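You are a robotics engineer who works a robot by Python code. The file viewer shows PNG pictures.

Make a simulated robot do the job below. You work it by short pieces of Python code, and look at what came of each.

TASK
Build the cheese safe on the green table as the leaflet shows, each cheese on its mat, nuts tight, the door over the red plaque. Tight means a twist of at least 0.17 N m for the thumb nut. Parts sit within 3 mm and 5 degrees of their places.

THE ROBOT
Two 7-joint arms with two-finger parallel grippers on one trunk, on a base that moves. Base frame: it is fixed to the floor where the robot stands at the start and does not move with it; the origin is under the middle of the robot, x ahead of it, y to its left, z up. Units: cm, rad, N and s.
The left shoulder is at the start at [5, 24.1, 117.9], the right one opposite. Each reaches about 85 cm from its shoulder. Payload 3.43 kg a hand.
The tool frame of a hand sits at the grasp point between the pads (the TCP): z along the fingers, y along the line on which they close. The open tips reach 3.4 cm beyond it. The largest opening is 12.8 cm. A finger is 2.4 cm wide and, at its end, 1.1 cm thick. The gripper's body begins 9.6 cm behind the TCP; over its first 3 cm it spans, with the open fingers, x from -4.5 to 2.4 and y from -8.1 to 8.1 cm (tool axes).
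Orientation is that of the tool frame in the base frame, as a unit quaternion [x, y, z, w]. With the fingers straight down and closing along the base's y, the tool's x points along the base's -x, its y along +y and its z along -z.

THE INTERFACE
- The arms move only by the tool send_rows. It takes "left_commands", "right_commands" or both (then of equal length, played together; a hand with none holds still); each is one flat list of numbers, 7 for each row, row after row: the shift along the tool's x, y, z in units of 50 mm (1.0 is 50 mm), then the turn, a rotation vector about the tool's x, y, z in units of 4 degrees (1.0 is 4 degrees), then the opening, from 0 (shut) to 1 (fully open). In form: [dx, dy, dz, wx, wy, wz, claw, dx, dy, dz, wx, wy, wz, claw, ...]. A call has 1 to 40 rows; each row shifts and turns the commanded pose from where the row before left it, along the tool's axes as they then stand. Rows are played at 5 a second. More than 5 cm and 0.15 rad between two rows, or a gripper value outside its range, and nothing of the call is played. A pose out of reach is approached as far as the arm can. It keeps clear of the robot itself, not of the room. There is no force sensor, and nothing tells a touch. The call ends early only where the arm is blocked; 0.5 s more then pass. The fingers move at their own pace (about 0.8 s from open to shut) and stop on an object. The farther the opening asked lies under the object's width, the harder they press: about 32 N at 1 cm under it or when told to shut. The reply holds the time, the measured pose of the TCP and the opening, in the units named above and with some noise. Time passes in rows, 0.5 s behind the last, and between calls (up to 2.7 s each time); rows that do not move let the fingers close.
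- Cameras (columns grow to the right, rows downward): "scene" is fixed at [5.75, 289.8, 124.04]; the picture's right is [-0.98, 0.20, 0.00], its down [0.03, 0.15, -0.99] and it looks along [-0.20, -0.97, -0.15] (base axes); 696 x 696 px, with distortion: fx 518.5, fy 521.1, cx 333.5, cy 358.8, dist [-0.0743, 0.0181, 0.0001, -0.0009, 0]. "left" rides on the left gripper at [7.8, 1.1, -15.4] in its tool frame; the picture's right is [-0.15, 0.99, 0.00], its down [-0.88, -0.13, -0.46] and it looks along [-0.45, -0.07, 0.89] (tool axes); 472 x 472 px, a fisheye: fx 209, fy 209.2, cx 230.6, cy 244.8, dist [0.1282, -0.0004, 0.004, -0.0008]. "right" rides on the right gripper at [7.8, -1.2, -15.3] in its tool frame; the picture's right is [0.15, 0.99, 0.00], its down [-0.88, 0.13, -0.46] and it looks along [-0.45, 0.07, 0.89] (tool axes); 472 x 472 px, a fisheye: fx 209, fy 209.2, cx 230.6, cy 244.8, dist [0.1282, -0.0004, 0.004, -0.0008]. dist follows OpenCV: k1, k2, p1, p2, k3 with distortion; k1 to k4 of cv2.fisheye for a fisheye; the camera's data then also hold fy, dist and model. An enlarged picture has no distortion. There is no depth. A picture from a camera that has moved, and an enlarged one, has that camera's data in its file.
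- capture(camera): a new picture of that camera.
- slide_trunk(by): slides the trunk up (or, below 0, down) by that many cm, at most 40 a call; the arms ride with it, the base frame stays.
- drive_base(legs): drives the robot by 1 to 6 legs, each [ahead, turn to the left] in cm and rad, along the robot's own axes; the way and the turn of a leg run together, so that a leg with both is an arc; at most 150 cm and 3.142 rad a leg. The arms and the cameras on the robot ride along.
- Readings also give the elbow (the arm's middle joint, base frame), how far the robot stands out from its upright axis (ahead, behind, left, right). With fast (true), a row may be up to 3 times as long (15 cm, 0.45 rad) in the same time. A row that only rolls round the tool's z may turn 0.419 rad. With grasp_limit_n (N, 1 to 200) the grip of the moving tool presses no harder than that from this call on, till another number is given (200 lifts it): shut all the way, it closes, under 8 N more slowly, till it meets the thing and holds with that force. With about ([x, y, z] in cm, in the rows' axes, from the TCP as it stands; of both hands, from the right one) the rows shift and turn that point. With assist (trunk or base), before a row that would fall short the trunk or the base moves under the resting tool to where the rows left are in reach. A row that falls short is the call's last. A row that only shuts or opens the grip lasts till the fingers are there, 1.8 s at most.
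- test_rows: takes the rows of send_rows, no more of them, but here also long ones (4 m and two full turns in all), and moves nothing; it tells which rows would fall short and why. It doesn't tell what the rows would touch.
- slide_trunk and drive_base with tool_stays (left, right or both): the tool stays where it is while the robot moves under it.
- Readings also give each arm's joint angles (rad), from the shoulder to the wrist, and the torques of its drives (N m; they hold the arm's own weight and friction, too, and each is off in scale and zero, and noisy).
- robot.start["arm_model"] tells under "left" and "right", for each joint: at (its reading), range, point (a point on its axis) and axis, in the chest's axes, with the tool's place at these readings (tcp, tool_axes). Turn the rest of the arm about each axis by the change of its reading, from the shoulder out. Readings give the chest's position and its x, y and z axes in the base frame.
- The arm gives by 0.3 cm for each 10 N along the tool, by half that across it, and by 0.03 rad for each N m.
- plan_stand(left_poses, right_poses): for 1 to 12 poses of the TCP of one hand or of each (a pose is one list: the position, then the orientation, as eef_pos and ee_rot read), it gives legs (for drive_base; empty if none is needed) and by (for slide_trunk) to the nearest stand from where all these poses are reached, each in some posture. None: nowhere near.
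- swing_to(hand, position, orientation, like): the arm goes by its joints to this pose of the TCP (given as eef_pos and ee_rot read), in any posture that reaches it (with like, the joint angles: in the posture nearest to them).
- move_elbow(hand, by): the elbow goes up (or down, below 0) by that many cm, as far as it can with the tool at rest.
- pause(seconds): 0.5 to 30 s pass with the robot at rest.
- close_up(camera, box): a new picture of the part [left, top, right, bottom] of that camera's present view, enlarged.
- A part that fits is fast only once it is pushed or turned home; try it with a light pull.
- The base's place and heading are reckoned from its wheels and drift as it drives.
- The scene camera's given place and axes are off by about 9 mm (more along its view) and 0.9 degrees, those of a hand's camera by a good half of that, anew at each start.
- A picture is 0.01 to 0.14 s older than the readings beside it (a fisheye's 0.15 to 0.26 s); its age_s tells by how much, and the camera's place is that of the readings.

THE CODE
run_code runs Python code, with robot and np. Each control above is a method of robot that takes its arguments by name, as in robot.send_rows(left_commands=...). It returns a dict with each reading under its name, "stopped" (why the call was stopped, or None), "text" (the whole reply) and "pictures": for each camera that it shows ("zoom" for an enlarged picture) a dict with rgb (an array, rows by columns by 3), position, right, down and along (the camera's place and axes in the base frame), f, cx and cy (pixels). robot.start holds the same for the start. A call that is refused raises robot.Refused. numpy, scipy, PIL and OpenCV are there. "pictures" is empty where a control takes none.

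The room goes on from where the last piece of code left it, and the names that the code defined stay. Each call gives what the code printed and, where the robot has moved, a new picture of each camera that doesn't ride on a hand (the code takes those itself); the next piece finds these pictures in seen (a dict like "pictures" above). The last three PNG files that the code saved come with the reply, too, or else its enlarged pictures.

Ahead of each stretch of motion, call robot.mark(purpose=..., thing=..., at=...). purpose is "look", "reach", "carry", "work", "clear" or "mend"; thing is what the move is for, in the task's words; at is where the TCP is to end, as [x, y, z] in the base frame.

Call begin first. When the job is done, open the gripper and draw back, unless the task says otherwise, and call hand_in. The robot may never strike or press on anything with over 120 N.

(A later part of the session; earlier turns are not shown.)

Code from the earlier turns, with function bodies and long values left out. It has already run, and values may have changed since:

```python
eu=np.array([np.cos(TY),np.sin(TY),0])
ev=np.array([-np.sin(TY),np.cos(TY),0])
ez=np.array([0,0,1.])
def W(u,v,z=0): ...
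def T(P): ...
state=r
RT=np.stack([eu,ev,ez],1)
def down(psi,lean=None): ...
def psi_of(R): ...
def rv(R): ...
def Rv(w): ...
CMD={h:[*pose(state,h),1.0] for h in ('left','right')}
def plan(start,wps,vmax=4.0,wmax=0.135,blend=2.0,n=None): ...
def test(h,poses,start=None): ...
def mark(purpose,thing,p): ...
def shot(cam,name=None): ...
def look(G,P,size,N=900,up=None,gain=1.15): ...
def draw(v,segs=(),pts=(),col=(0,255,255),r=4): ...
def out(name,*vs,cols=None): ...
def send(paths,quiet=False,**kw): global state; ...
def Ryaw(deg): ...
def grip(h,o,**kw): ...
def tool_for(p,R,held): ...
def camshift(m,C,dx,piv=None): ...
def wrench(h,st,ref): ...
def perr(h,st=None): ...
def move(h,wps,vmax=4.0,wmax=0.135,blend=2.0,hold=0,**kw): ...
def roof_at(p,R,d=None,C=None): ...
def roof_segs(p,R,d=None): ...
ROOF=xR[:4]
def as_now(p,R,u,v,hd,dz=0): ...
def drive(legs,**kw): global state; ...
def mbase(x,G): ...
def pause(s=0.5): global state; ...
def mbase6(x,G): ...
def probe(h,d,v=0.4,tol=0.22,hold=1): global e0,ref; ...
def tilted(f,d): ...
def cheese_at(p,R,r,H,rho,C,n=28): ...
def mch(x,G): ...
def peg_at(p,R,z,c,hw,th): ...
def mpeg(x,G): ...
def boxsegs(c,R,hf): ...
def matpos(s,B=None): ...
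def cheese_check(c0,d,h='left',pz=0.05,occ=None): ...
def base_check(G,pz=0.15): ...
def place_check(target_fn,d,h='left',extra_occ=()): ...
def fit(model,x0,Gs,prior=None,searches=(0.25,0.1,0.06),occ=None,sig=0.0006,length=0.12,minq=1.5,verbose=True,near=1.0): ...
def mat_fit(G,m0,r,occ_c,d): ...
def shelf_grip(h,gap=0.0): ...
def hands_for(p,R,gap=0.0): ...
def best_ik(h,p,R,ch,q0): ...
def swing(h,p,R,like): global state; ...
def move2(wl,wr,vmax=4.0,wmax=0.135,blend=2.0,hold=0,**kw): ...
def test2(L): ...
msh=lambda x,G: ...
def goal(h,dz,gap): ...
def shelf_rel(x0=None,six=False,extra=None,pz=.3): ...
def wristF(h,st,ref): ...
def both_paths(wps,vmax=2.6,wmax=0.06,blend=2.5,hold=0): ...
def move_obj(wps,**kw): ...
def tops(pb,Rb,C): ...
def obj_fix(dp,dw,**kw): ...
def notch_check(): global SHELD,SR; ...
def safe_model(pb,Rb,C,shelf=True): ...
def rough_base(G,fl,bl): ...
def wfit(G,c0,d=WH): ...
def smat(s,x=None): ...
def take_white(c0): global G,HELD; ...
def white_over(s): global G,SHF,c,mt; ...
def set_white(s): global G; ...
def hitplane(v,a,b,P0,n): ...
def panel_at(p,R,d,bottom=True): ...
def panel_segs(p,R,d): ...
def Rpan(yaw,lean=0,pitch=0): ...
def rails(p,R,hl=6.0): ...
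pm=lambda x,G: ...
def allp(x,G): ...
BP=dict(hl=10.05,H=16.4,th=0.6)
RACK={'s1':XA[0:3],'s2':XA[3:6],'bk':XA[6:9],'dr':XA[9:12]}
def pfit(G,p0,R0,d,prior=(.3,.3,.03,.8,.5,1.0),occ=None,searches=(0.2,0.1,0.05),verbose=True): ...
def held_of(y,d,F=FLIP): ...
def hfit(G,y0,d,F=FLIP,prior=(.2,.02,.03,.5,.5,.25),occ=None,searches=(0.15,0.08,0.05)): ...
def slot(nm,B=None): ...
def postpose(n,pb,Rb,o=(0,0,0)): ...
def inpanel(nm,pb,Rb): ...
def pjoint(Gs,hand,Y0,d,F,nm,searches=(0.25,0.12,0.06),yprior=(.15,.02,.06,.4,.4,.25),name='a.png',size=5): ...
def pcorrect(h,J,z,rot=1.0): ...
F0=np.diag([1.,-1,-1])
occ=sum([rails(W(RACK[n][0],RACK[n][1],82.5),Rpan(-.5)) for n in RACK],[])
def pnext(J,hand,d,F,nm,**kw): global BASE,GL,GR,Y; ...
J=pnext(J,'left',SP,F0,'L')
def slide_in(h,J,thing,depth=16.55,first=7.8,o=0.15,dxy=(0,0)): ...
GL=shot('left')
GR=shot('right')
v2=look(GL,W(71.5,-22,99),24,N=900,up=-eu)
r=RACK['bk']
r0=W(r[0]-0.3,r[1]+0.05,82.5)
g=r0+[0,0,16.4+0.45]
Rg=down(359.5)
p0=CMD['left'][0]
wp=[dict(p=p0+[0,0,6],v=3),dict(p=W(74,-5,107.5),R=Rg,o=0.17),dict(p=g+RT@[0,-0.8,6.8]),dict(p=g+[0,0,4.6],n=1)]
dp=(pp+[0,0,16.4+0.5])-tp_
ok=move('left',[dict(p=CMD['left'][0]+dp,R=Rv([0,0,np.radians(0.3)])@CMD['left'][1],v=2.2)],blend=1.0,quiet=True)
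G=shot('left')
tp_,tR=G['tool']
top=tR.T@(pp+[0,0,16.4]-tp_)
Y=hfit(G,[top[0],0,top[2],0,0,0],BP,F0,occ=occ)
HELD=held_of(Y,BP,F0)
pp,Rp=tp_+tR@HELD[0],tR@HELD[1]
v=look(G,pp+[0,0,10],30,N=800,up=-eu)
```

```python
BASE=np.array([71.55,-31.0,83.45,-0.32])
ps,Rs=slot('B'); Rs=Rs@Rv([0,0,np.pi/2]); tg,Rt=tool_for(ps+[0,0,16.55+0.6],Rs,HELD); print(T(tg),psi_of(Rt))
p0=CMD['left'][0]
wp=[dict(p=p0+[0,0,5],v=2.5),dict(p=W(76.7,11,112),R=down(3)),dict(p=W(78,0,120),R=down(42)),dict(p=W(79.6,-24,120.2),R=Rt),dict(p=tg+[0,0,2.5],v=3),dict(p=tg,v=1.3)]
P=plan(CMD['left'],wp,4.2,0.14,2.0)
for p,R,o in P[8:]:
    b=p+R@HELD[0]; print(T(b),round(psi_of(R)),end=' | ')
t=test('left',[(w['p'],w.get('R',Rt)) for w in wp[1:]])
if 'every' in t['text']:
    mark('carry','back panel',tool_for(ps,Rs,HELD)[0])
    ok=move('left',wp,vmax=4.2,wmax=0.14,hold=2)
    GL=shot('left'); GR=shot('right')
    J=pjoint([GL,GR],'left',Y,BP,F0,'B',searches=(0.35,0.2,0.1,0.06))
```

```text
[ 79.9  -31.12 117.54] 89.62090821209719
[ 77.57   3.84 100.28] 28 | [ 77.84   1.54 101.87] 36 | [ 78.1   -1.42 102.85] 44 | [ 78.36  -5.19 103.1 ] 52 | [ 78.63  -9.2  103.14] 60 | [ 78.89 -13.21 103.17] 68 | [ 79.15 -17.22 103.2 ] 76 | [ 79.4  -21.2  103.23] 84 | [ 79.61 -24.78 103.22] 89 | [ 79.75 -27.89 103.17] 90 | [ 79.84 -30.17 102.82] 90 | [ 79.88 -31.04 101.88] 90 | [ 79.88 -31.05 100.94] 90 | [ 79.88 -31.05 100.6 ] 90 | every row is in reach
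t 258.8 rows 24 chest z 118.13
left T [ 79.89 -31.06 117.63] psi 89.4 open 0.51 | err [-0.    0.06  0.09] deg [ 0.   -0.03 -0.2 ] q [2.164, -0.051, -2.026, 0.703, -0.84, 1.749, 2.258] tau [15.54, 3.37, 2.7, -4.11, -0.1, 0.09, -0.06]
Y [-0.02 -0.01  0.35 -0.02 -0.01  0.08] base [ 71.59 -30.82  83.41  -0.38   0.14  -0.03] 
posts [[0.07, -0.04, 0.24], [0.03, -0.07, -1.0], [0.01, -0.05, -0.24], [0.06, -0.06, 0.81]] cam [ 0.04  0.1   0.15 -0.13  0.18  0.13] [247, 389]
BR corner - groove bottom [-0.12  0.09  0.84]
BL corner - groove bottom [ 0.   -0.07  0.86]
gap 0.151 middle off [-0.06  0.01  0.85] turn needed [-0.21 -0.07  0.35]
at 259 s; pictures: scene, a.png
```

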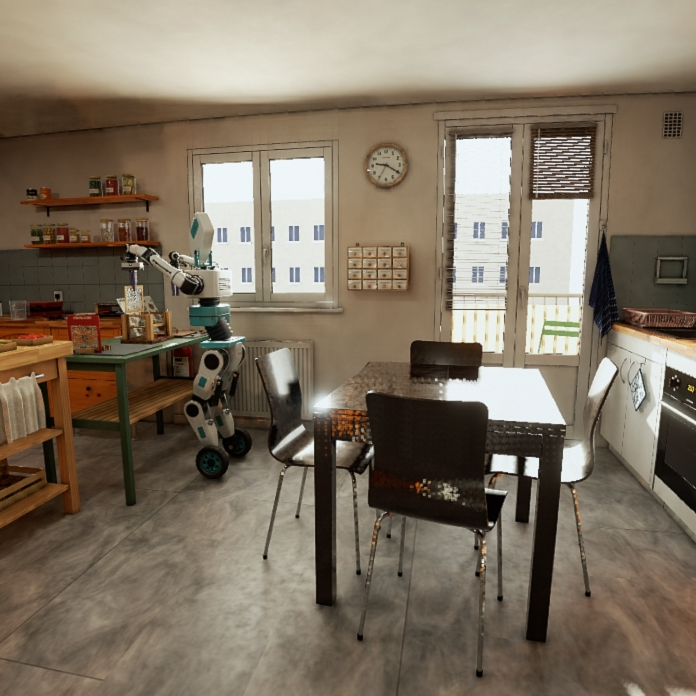

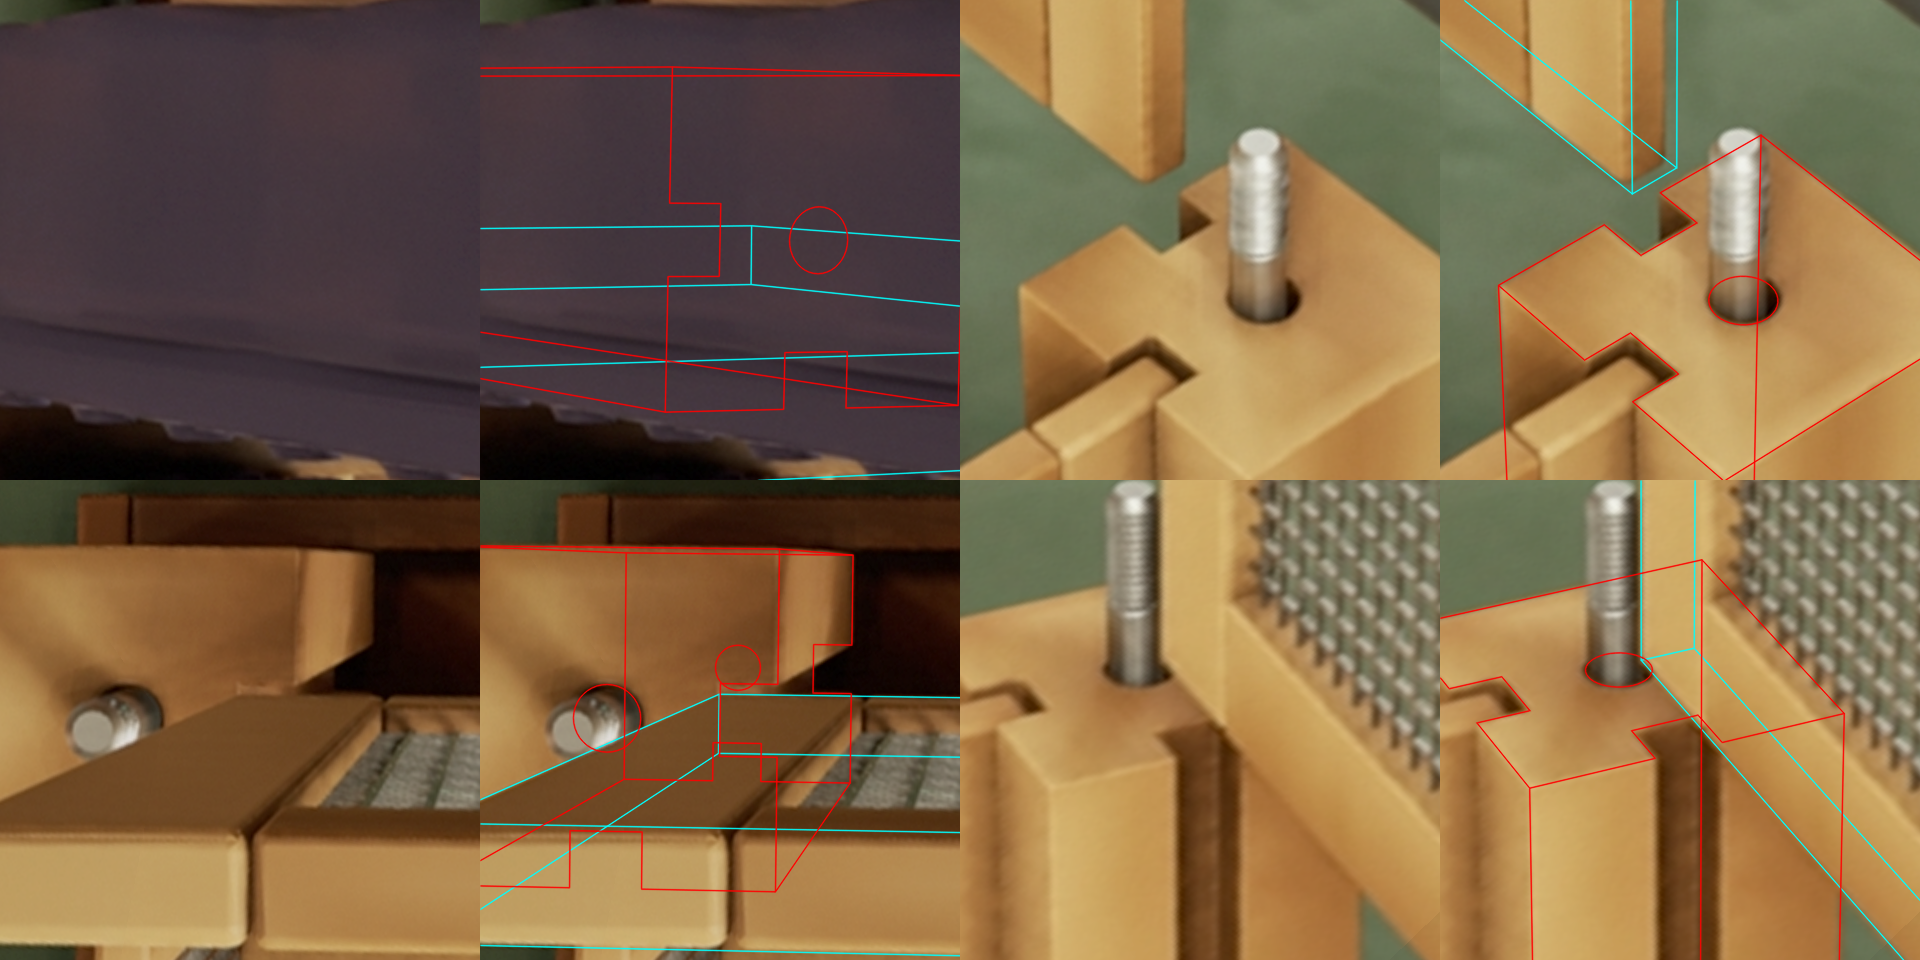

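```python
for hl,H in [(10.05,16.4),(9.95,16.4),(10.0,16.3),(9.95,16.3),(9.9,16.4)]:
    print('---',hl,H); Jx=pjoint([GL,GR],'left',Y,dict(hl=hl,H=H,th=0.6),F0,'B',searches=(0.25,0.12,0.06),name='c.png')
    # residuals on the panel's edges
    x=Jx['x']; d=dict(hl=hl,H=H,th=0.6); m=panel_at(Jx['pp'],Jx['Rp'],d); n0=len(m[0])
    for G,idx,dd,X in fit.O:
        mm=m if G is GL else camshift(m,G['full']['position'],x[24:30]); k=idx<n0
        n=np.cross(mm[0][idx[k]]-G['full']['position'],mm[1][idx[k]]); n/=np.linalg.norm(n,axis=1)[:,None]
        e=((X[k]-G['full']['position'])*n).sum(1); print(G['cam'],k.sum(),'rms',np.sqrt((e**2).mean()).round(3),'med',np.median(abs(e)).round(3))
v=look(GR,J['pp']+[0,0,7],30,N=1200,up=ez); draw(v,[camshift((np.array(s),np.array(s),[]),GR['full']['position'],J['x'][24:30])[0] for s in panel_segs(J['pp'],J['Rp'],BP)]); out('a.png',v)
```

```text
--- 10.05 16.4
Y [-0.02 -0.01  0.35 -0.02 -0.02  0.08] base [ 71.59 -30.83  83.41  -0.37   0.15  -0.04] 
posts [[0.07, -0.04, 0.24], [0.04, -0.07, -1.06], [0.02, -0.05, -0.25], [0.06, -0.05, 0.81]] cam [ 0.05  0.1   0.15 -0.13  0.19  0.13] [247, 389]
BR corner - groove bottom [-0.13  0.09  0.84]
BL corner - groove bottom [ 0.   -0.07  0.86]
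gap 0.152 middle off [-0.06  0.01  0.85] turn needed [-0.2  -0.06  0.37]
left 41 rms 0.02 med 0.005
right 36 rms 0.017 med 0.005
--- 9.95 16.4
Y [ 0.08 -0.01  0.35 -0.03 -0.09  0.03] base [ 71.59 -30.82  83.43  -0.37   0.11  -0.01] 
posts [[0.07, -0.04, 0.22], [0.03, -0.07, -1.04], [0.01, -0.06, -0.23], [0.06, -0.06, 0.79]] cam [ 0.01  0.07  0.12 -0.09  0.15  0.12] [249, 389]
BR corner - groove bottom [-0.11  0.25  0.83]
BL corner - groove bottom [ 0.   -0.09  0.84]
gap 0.335 middle off [-0.05  0.08  0.84] turn needed [-0.13 -0.05  0.33]
left 42 rms 0.019 med 0.005
right 36 rms 0.016 med 0.007
--- 10.0 16.3
Y [ 0.04 -0.02  0.42 -0.06 -0.1   0.07] base [ 71.59 -30.82  83.43  -0.37   0.12  -0.02] 
posts [[0.07, -0.03, 0.24], [0.04, -0.07, -1.05], [0.01, -0.06, -0.24], [0.06, -0.06, 0.79]] cam [ 0.01  0.08  0.11 -0.1   0.16  0.11] [248, 389]
BR corner - groove bottom [-0.13  0.16  0.87]
BL corner - groove bottom [ 0.   -0.08  0.86]
gap 0.235 middle off [-0.06  0.04  0.86] turn needed [-0.12 -0.03  0.39]
left 41 rms 0.017 med 0.004
right 36 rms 0.018 med 0.005
--- 9.95 16.3
Y [ 0.09 -0.02  0.43 -0.06 -0.15  0.05] base [ 71.59 -30.82  83.44  -0.36   0.1   -0.02] 
posts [[0.07, -0.03, 0.23], [0.04, -0.06, -1.04], [0.01, -0.07, -0.24], [0.06, -0.07, 0.77]] cam [-0.    0.06  0.09 -0.07  0.14  0.11] [249, 389]
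BR corner - groove bottom [-0.12  0.24  0.86]
BL corner - groove bottom [ 0.   -0.09  0.85]
gap 0.327 middle off [-0.06  0.07  0.85] turn needed [-0.07 -0.02  0.38]
left 42 rms 0.018 med 0.004
right 36 rms 0.016 med 0.009
--- 9.9 16.4
Y [ 0.13 -0.    0.36 -0.04 -0.15 -0.  ] base [ 71.59 -30.82  83.43  -0.36   0.1   -0.  ] 
posts [[0.07, -0.04, 0.21], [0.03, -0.06, -1.03], [0.0, -0.07, -0.19], [0.06, -0.07, 0.78]] cam [-0.01  0.04  0.11 -0.07  0.13  0.12] [249, 388]
BR corner - groove bottom [-0.1   0.33  0.83]
BL corner - groove bottom [ 0.   -0.1   0.82]
gap 0.426 middle off [-0.05  0.11  0.82] turn needed [-0.07 -0.04  0.3 ]
left 42 rms 0.022 med 0.01
right 36 rms 0.021 med 0.008
at 259 s; pictures: c.png, a.png
```

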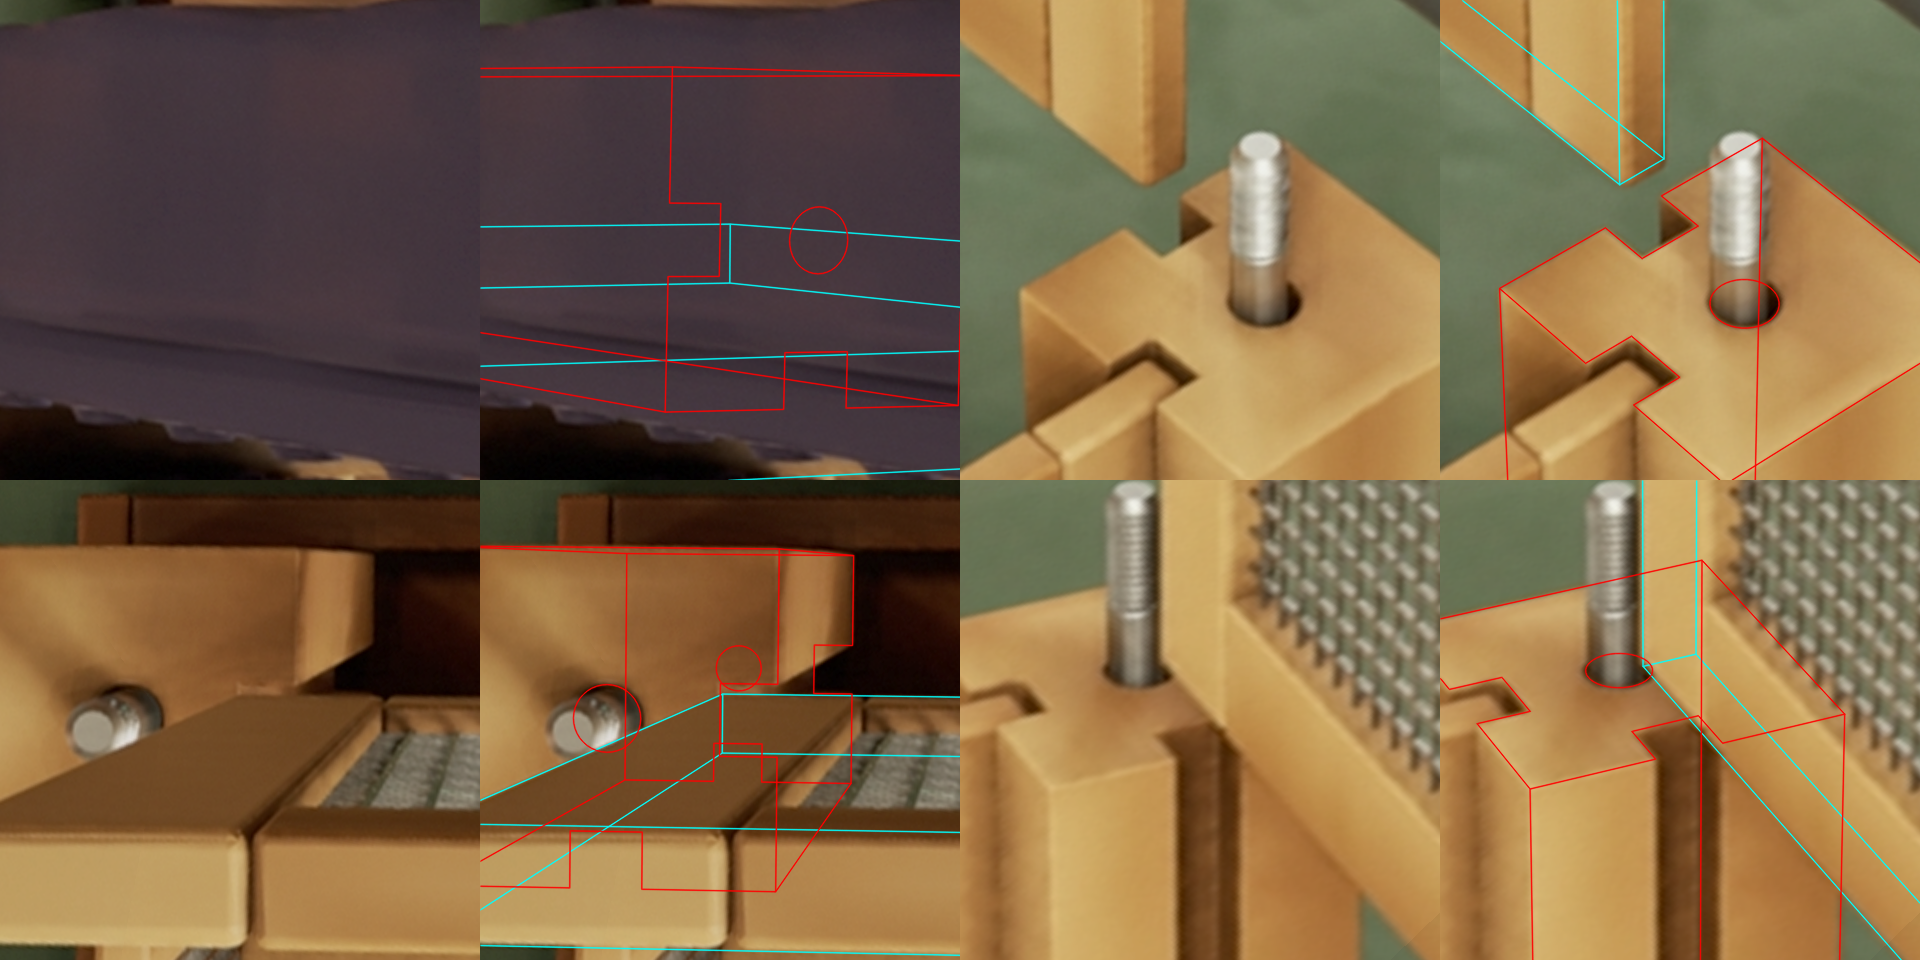

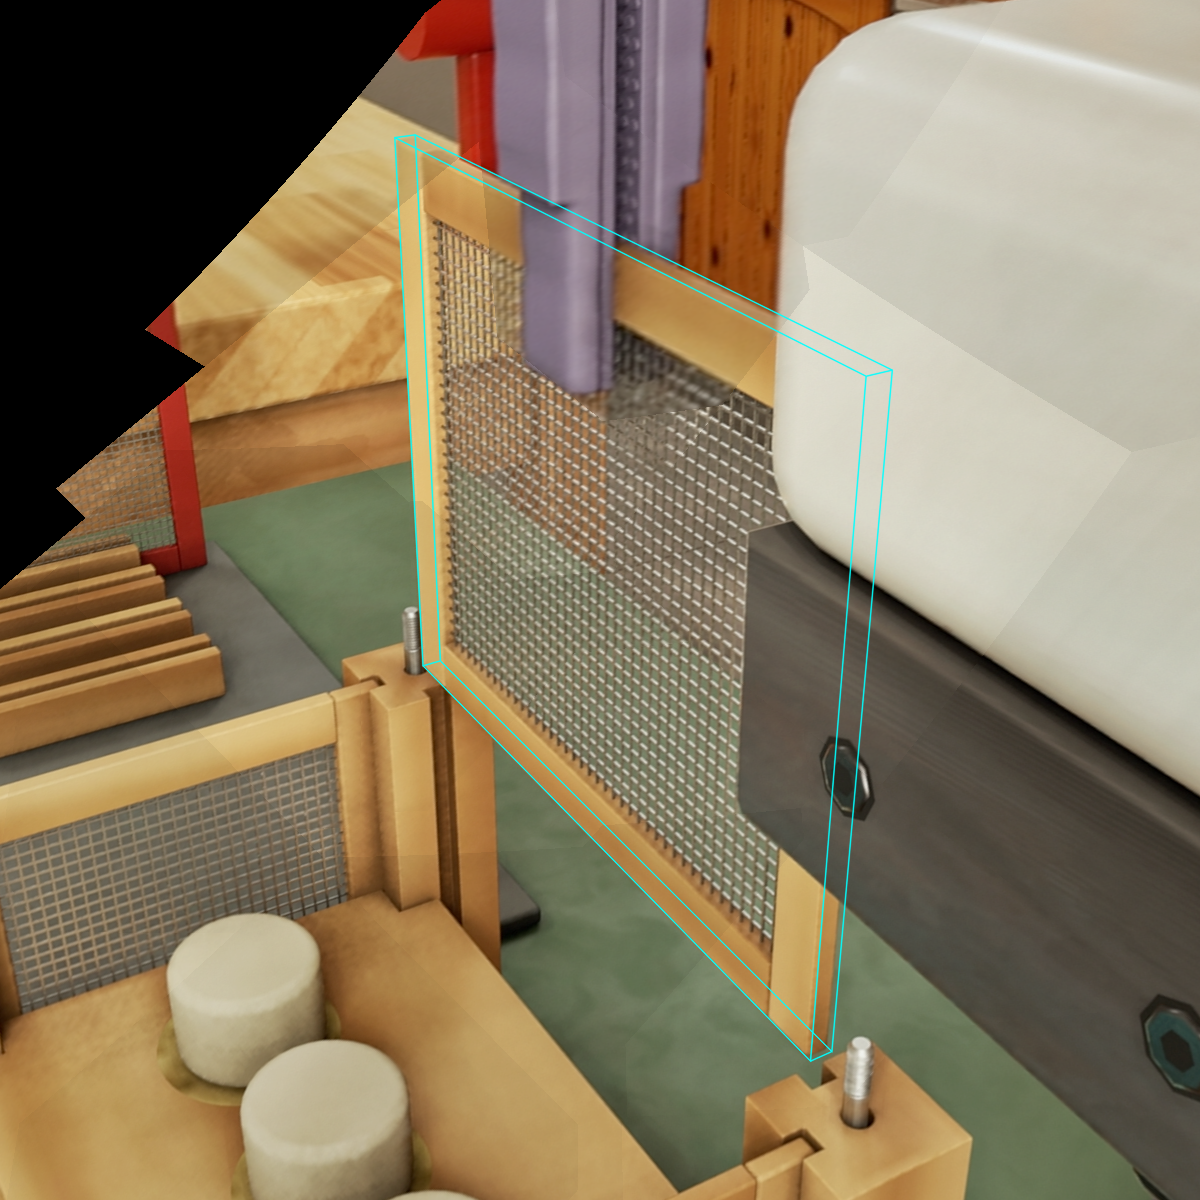

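```python
BP=dict(hl=9.98,H=16.35,th=0.6)
J=pjoint([GL,GR],'left',Y,BP,F0,'B',name='c.png')
p,R=pcorrect('left',J,0.22)
ok=move('left',[dict(p=p,R=R,n=2)],blend=0.01,hold=2)
J=pnext(J,'left',BP,F0,'B')
import os; os.remove('c.png')
```

```text
Y [ 0.06 -0.01  0.4  -0.04 -0.1   0.06] base [ 71.59 -30.82  83.43  -0.37   0.12  -0.02] 
posts [[0.07, -0.04, 0.23], [0.03, -0.06, -1.02], [0.01, -0.06, -0.23], [0.06, -0.06, 0.8]] cam [ 0.02  0.08  0.13 -0.11  0.16  0.12] [249, 390]
BR corner - groove bottom [-0.12  0.2   0.85]
BL corner - groove bottom [ 0.   -0.08  0.84]
gap 0.274 middle off [-0.06  0.06  0.84] turn needed [-0.12 -0.04  0.36]
turn [ 0.   -0.06  0.36]
t 260.0 rows 5 chest z 118.13
left T [ 79.89 -31.05 116.9 ] psi 90.0 open 0.51 | err [-0.05  0.13 -0.02] deg [-0.06 -0.07  0.01] q [2.159, -0.042, -2.028, 0.728, -0.841, 1.73, 2.278] tau [15.44, 3.31, 2.86, -3.82, -0.12, 0.05, 0.0]
Y [ 0.05 -0.01  0.37 -0.02 -0.04  0.01] base [ 71.59 -30.88  83.44  -0.31   0.04  -0.01] 
posts [[0.07, -0.03, 0.24], [0.03, -0.08, -0.91], [0.02, -0.06, -0.28], [0.07, -0.05, 0.78]] cam [-0.02  0.09  0.06 -0.02  0.1   0.09] [252, 387]
BR corner - groove bottom [0.01 0.15 0.22]
BL corner - groove bottom [-0.04 -0.14  0.23]
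gap 0.29 middle off [-0.02  0.    0.23] turn needed [-0.07 -0.09 -0.15]
at 260 s; pictures: scene, a.png
```

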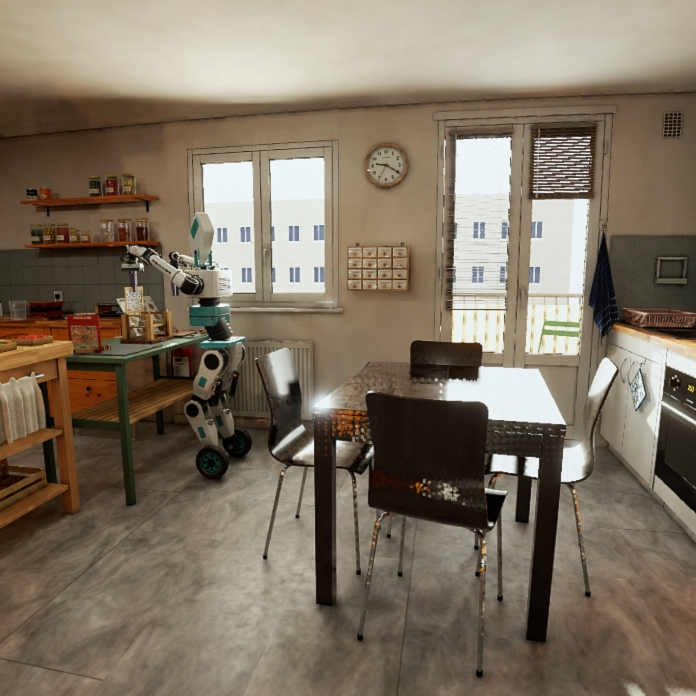

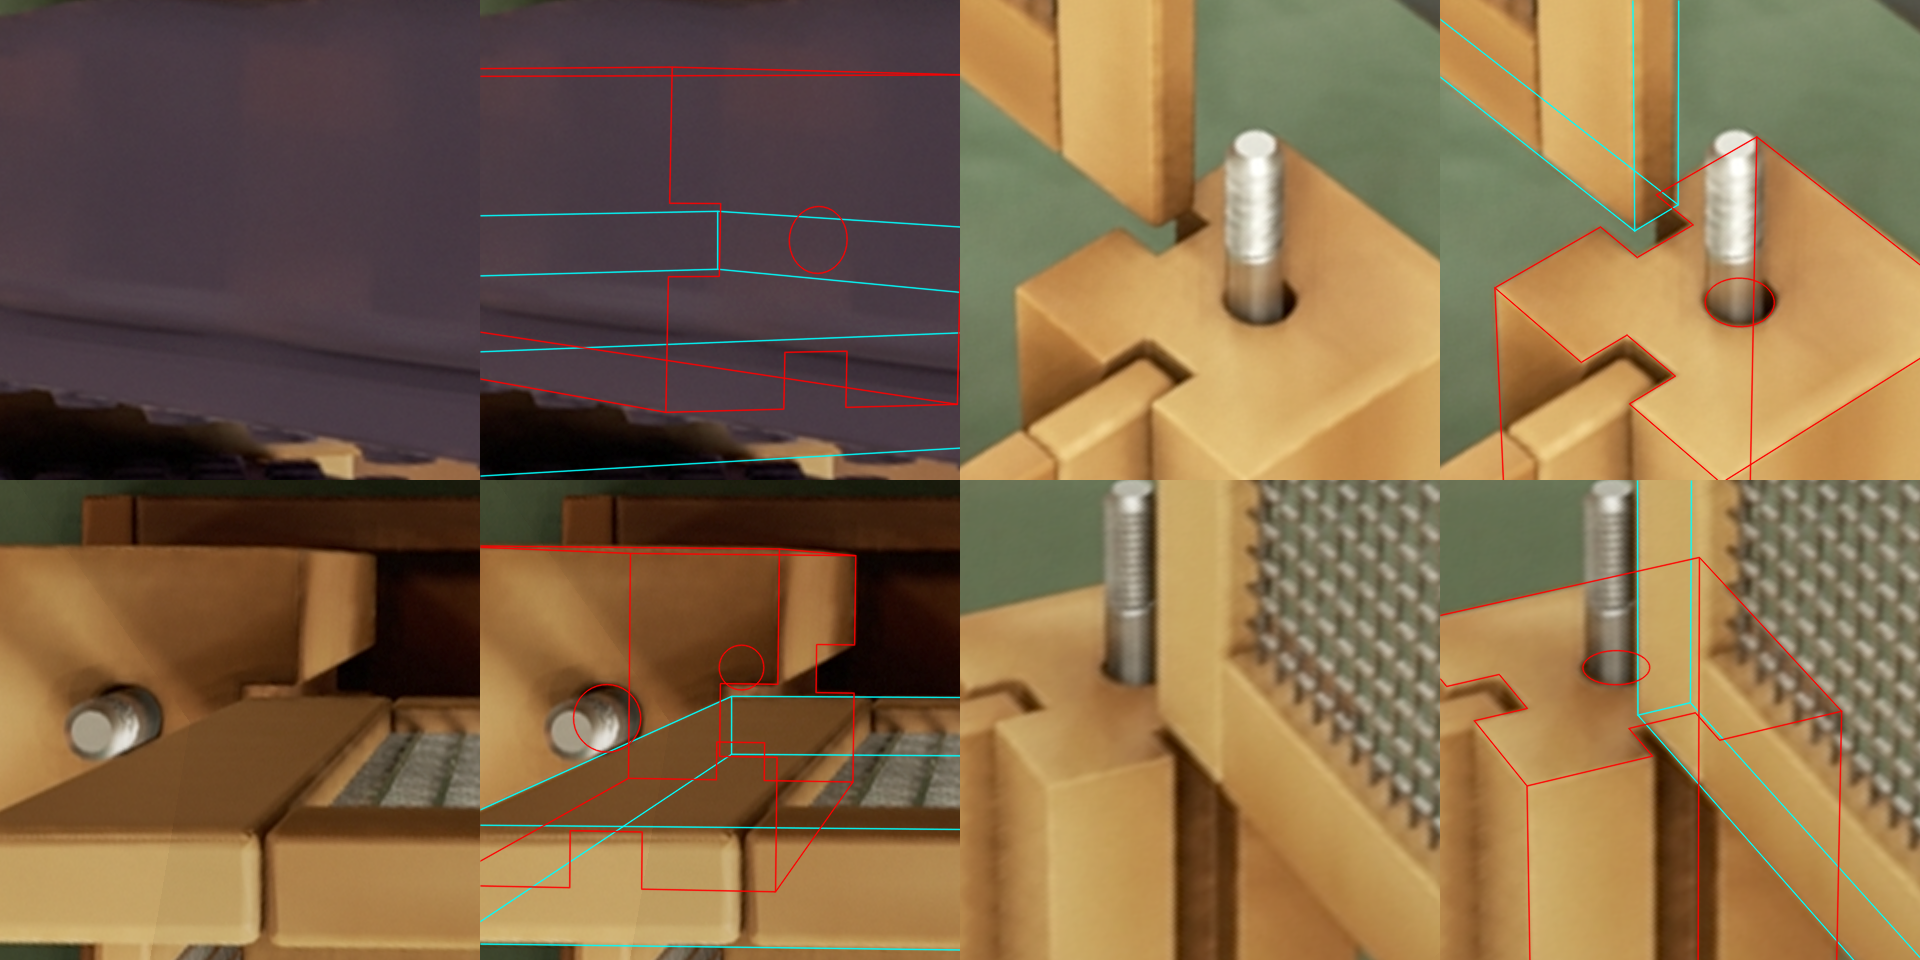

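```python
ref=state; e0=perr('left')
p=CMD['left'][0]+RT@[0.02,0,-0.8]
ok=move('left',[dict(p=p,n=3)],blend=0.01,hold=1)
lag=perr('left')-e0; print('lag',lag,'wrench',wrench('left',state,ref))
J=pnext(J,'left',BP,F0,'B')
if ok and (J['pp']-J['gm'])[2]<-0.35:
    ok=slide_in('left',J,'back panel'); print(ok)
    GL=shot('left'); GR=shot('right')
    v=look(GR,W(76,-30,96),32,N=900,up=ez); v2=look(GL,W(78,-26,99),28,N=900,up=-ev); out('b.png',v,v2)
```

```text
t 261.0 rows 5 chest z 118.16
left T [ 79.88 -31.1  116.09] psi 90.0 open 0.51 | err [-0.07  0.08 -0.03] deg [-0.06 -0.07  0.01] q [2.168, -0.037, -2.07, 0.761, -0.806, 1.695, 2.279] tau [14.94, 3.54, 2.88, -4.06, -0.14, 0.12, -0.02]
lag [-0.02 -0.04 -0.01] wrench (array([-3.01,  0.72, -0.56]), array([-0.12, -0.79,  0.05]))
Y [ 0.06 -0.01  0.39 -0.05 -0.12 -0.03] base [ 71.59 -30.96  83.17  -0.27   0.04  -0.08] 
posts [[0.07, 0.02, 0.3], [0.06, -0.03, -0.84], [0.02, 0.0, -0.13], [0.06, 0.01, 0.81]] cam [0.02 0.1  0.22 0.08 0.14 0.01] [250, 388]
BR corner - groove bottom [-0.01  0.14 -0.35]
BL corner - groove bottom [-0.06 -0.17 -0.36]
gap 0.305 middle off [-0.04 -0.02 -0.35] turn needed [-0.01  0.04 -0.15]
lag [ 0.   -0.01  0.03] wrench (array([-2.43,  3.72, -1.96]), array([-1.13, -0.66,  0.03]))
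lag [-0.2   0.01  0.43] wrench (array([0.49, 1.36, 5.37]), array([-0.86,  0.22, -0.04]))
False
at 265 s; pictures: scene, a.png, b.png
```

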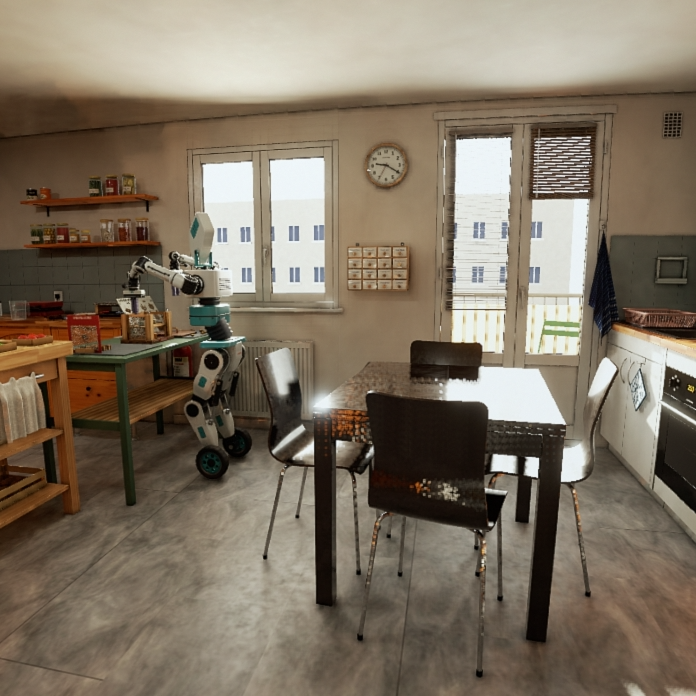

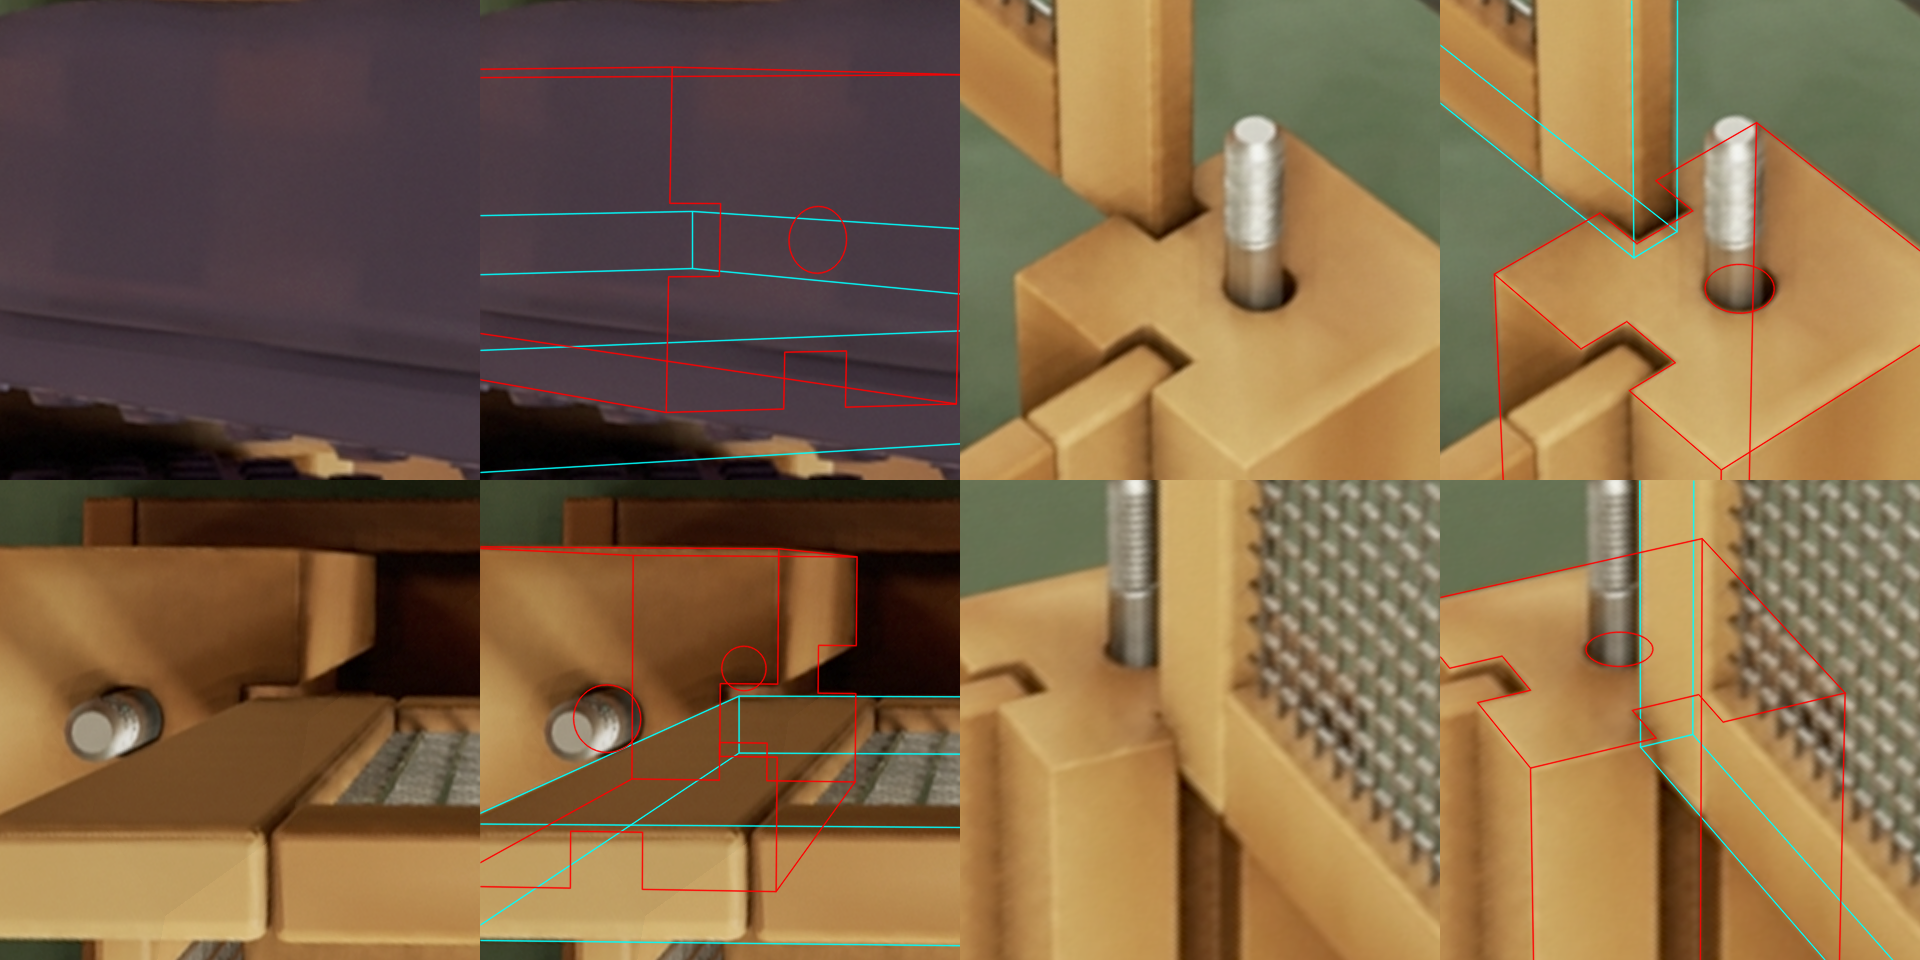

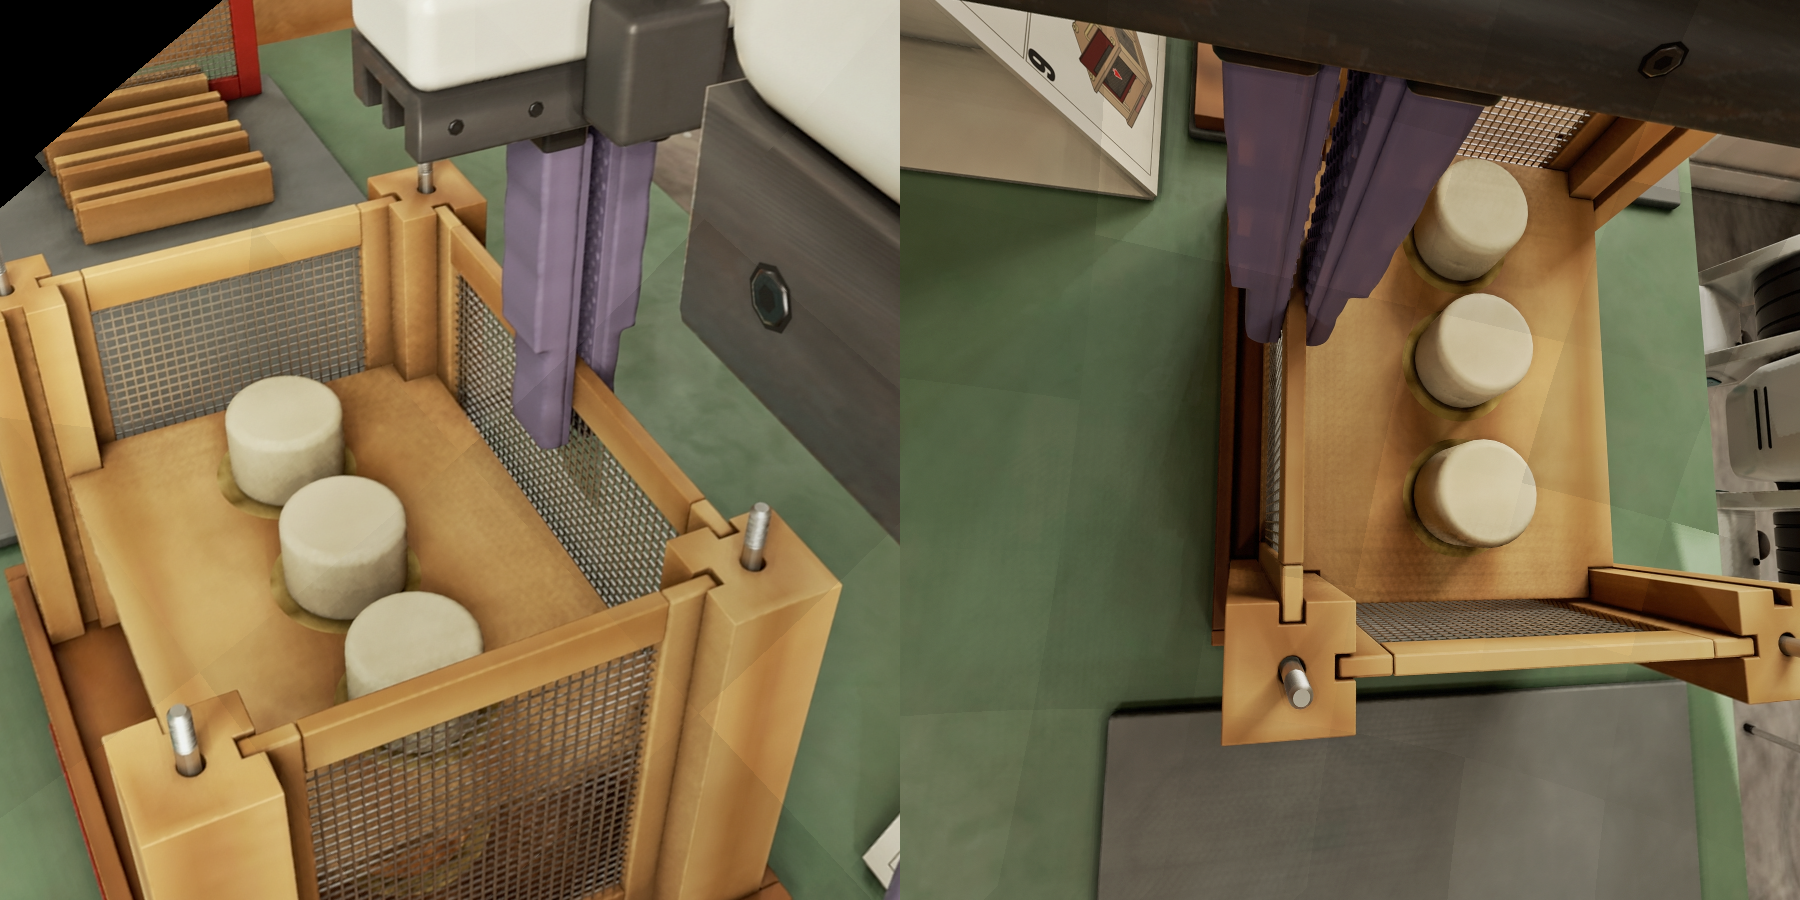

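```python
J=pnext(J,'left',BP,F0,'B')
if (J['pp']-J['gm'])[2]<-16.35:
    mark('clear','back panel',CMD['left'][0]+[0,0,7])
    send({'left':[(CMD['left'][0]+[0,0,0.3],CMD['left'][1],0.15)]*3})
INS=['R','L','B']
```

```text
Y [ 0.06 -0.01  0.41  0.06 -0.08  0.01] base [ 71.5  -31.02  83.43  -0.28   0.09  -0.14] 
posts [[0.08, 0.02, 0.31], [0.05, -0.03, -0.72], [-0.0, -0.03, 0.01], [0.07, -0.03, 0.8]] cam [0.17 0.09 0.06 0.13 0.14 0.02] [174, 340]
BR corner - groove bottom [  0.     0.17 -16.44]
BL corner - groove bottom [ -0.03  -0.11 -16.49]
gap 0.278 middle off [ -0.01   0.03 -16.46] turn needed [ 0.06 -0.06 -0.09]
t 265.5 rows 3 chest z 118.09
left T [ 79.82 -30.98 100.22] psi 90.1 open 1.9 | err [-0.13  0.2   0.  ] deg [0.32 0.09 0.11] q [1.991, 0.049, -2.154, 1.086, -0.925, 1.337, 2.417] tau [15.89, 1.56, 3.89, -3.89, -0.15, 0.09, -0.03]
at 266 s; pictures: scene, a.png
```

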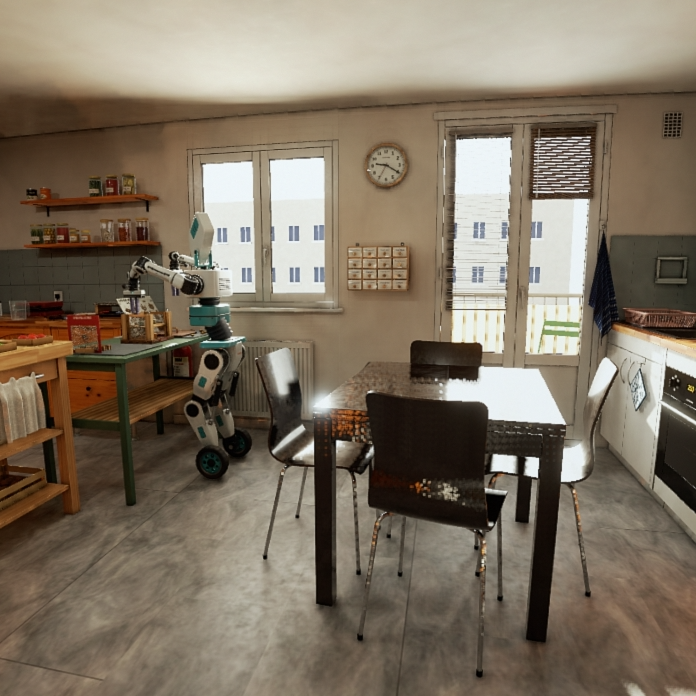

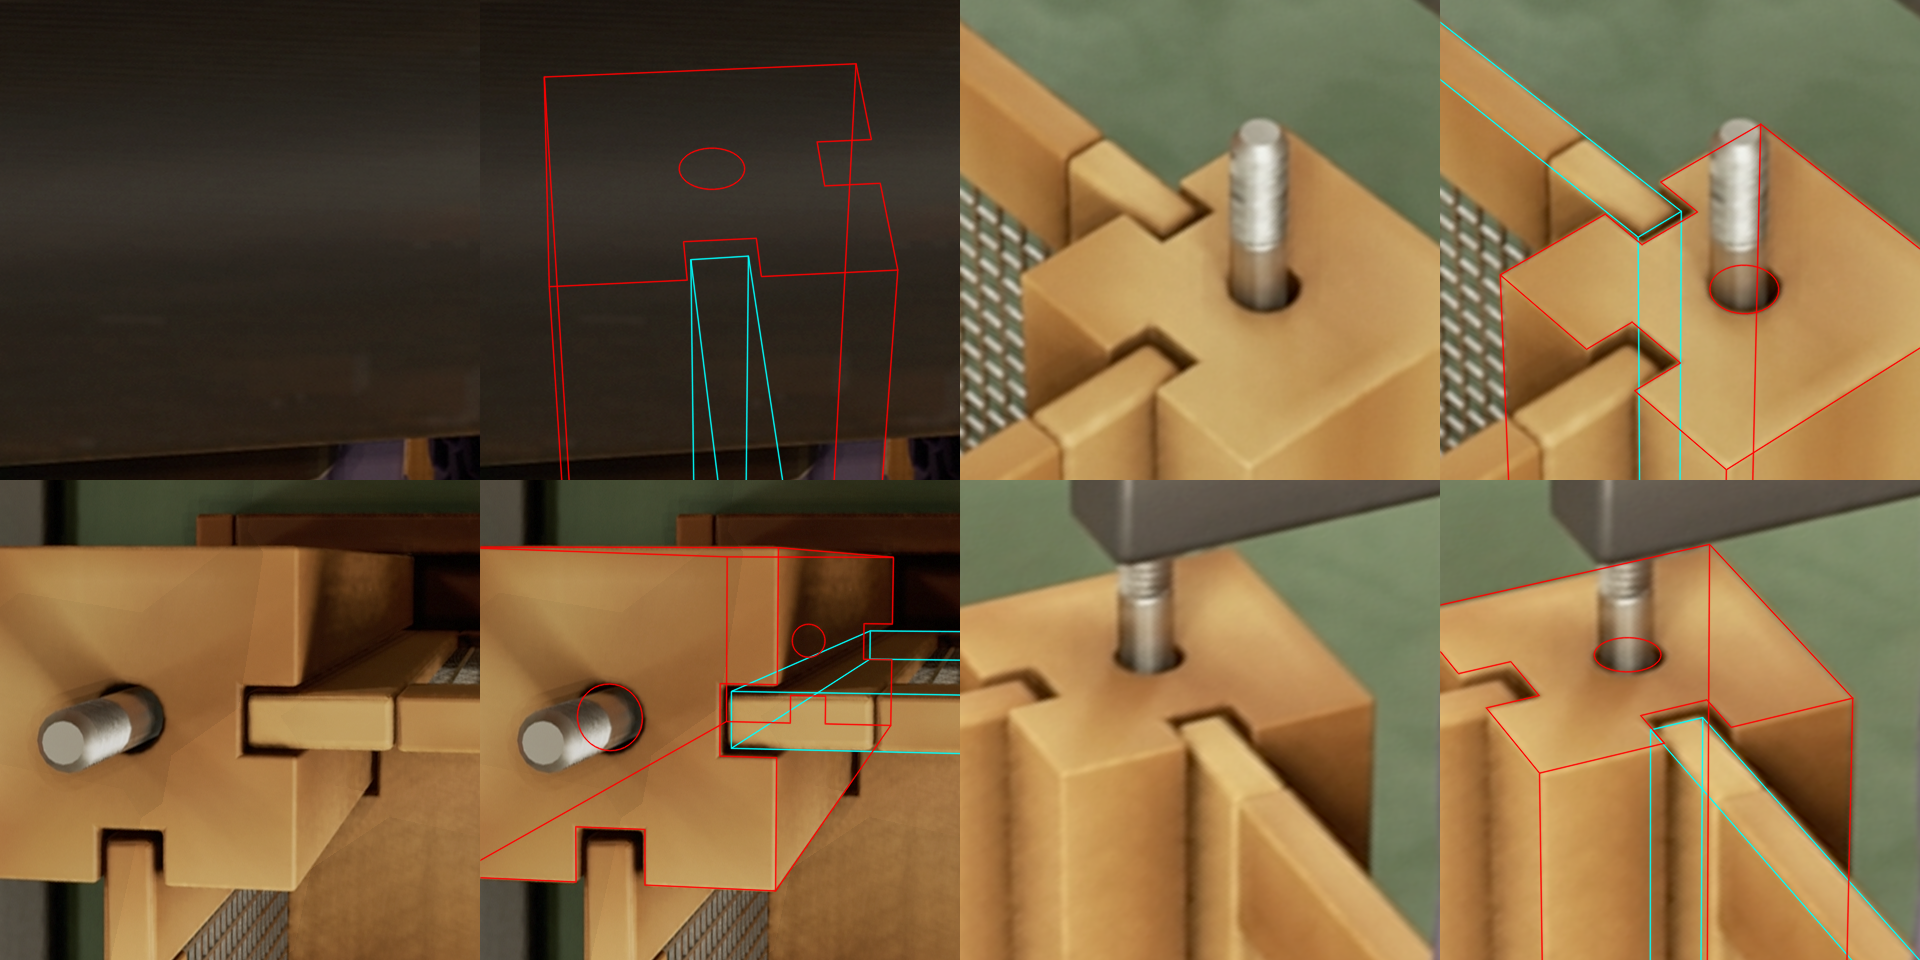

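```python
GR=shot('right'); print(ROOF, T(GR['full']['position']))
v=look(GR,W(66,-61,84),48,N=1300,up=eu); out('a.png',v)
xr=fit(lambda x,G: roof_at(W(*x[:3]),Ryaw(x[3])),[69.9,-59.2,83.635,88.8],[GR],prior=[1,1,.05,1],searches=(0.7,0.4,0.2,0.08))
draw(v,roof_segs(W(*xr[:3]),Ryaw(xr[3]))); out('a.png',v)
import glob; print(sorted(glob.glob('*leaf*'))+sorted(glob.glob('*L*.png'))[:10])
```

```text
[ 70.41 -60.08  83.63  88.77] [ 60.22 -63.59 128.7 ]
fit [70.645, -59.441, 83.712, 89.518] 
 sd [0.006, 0.006, 0.021, 0.034] [(73, 73, 0.43)]
[]
at 266 s; pictures: a.png
```

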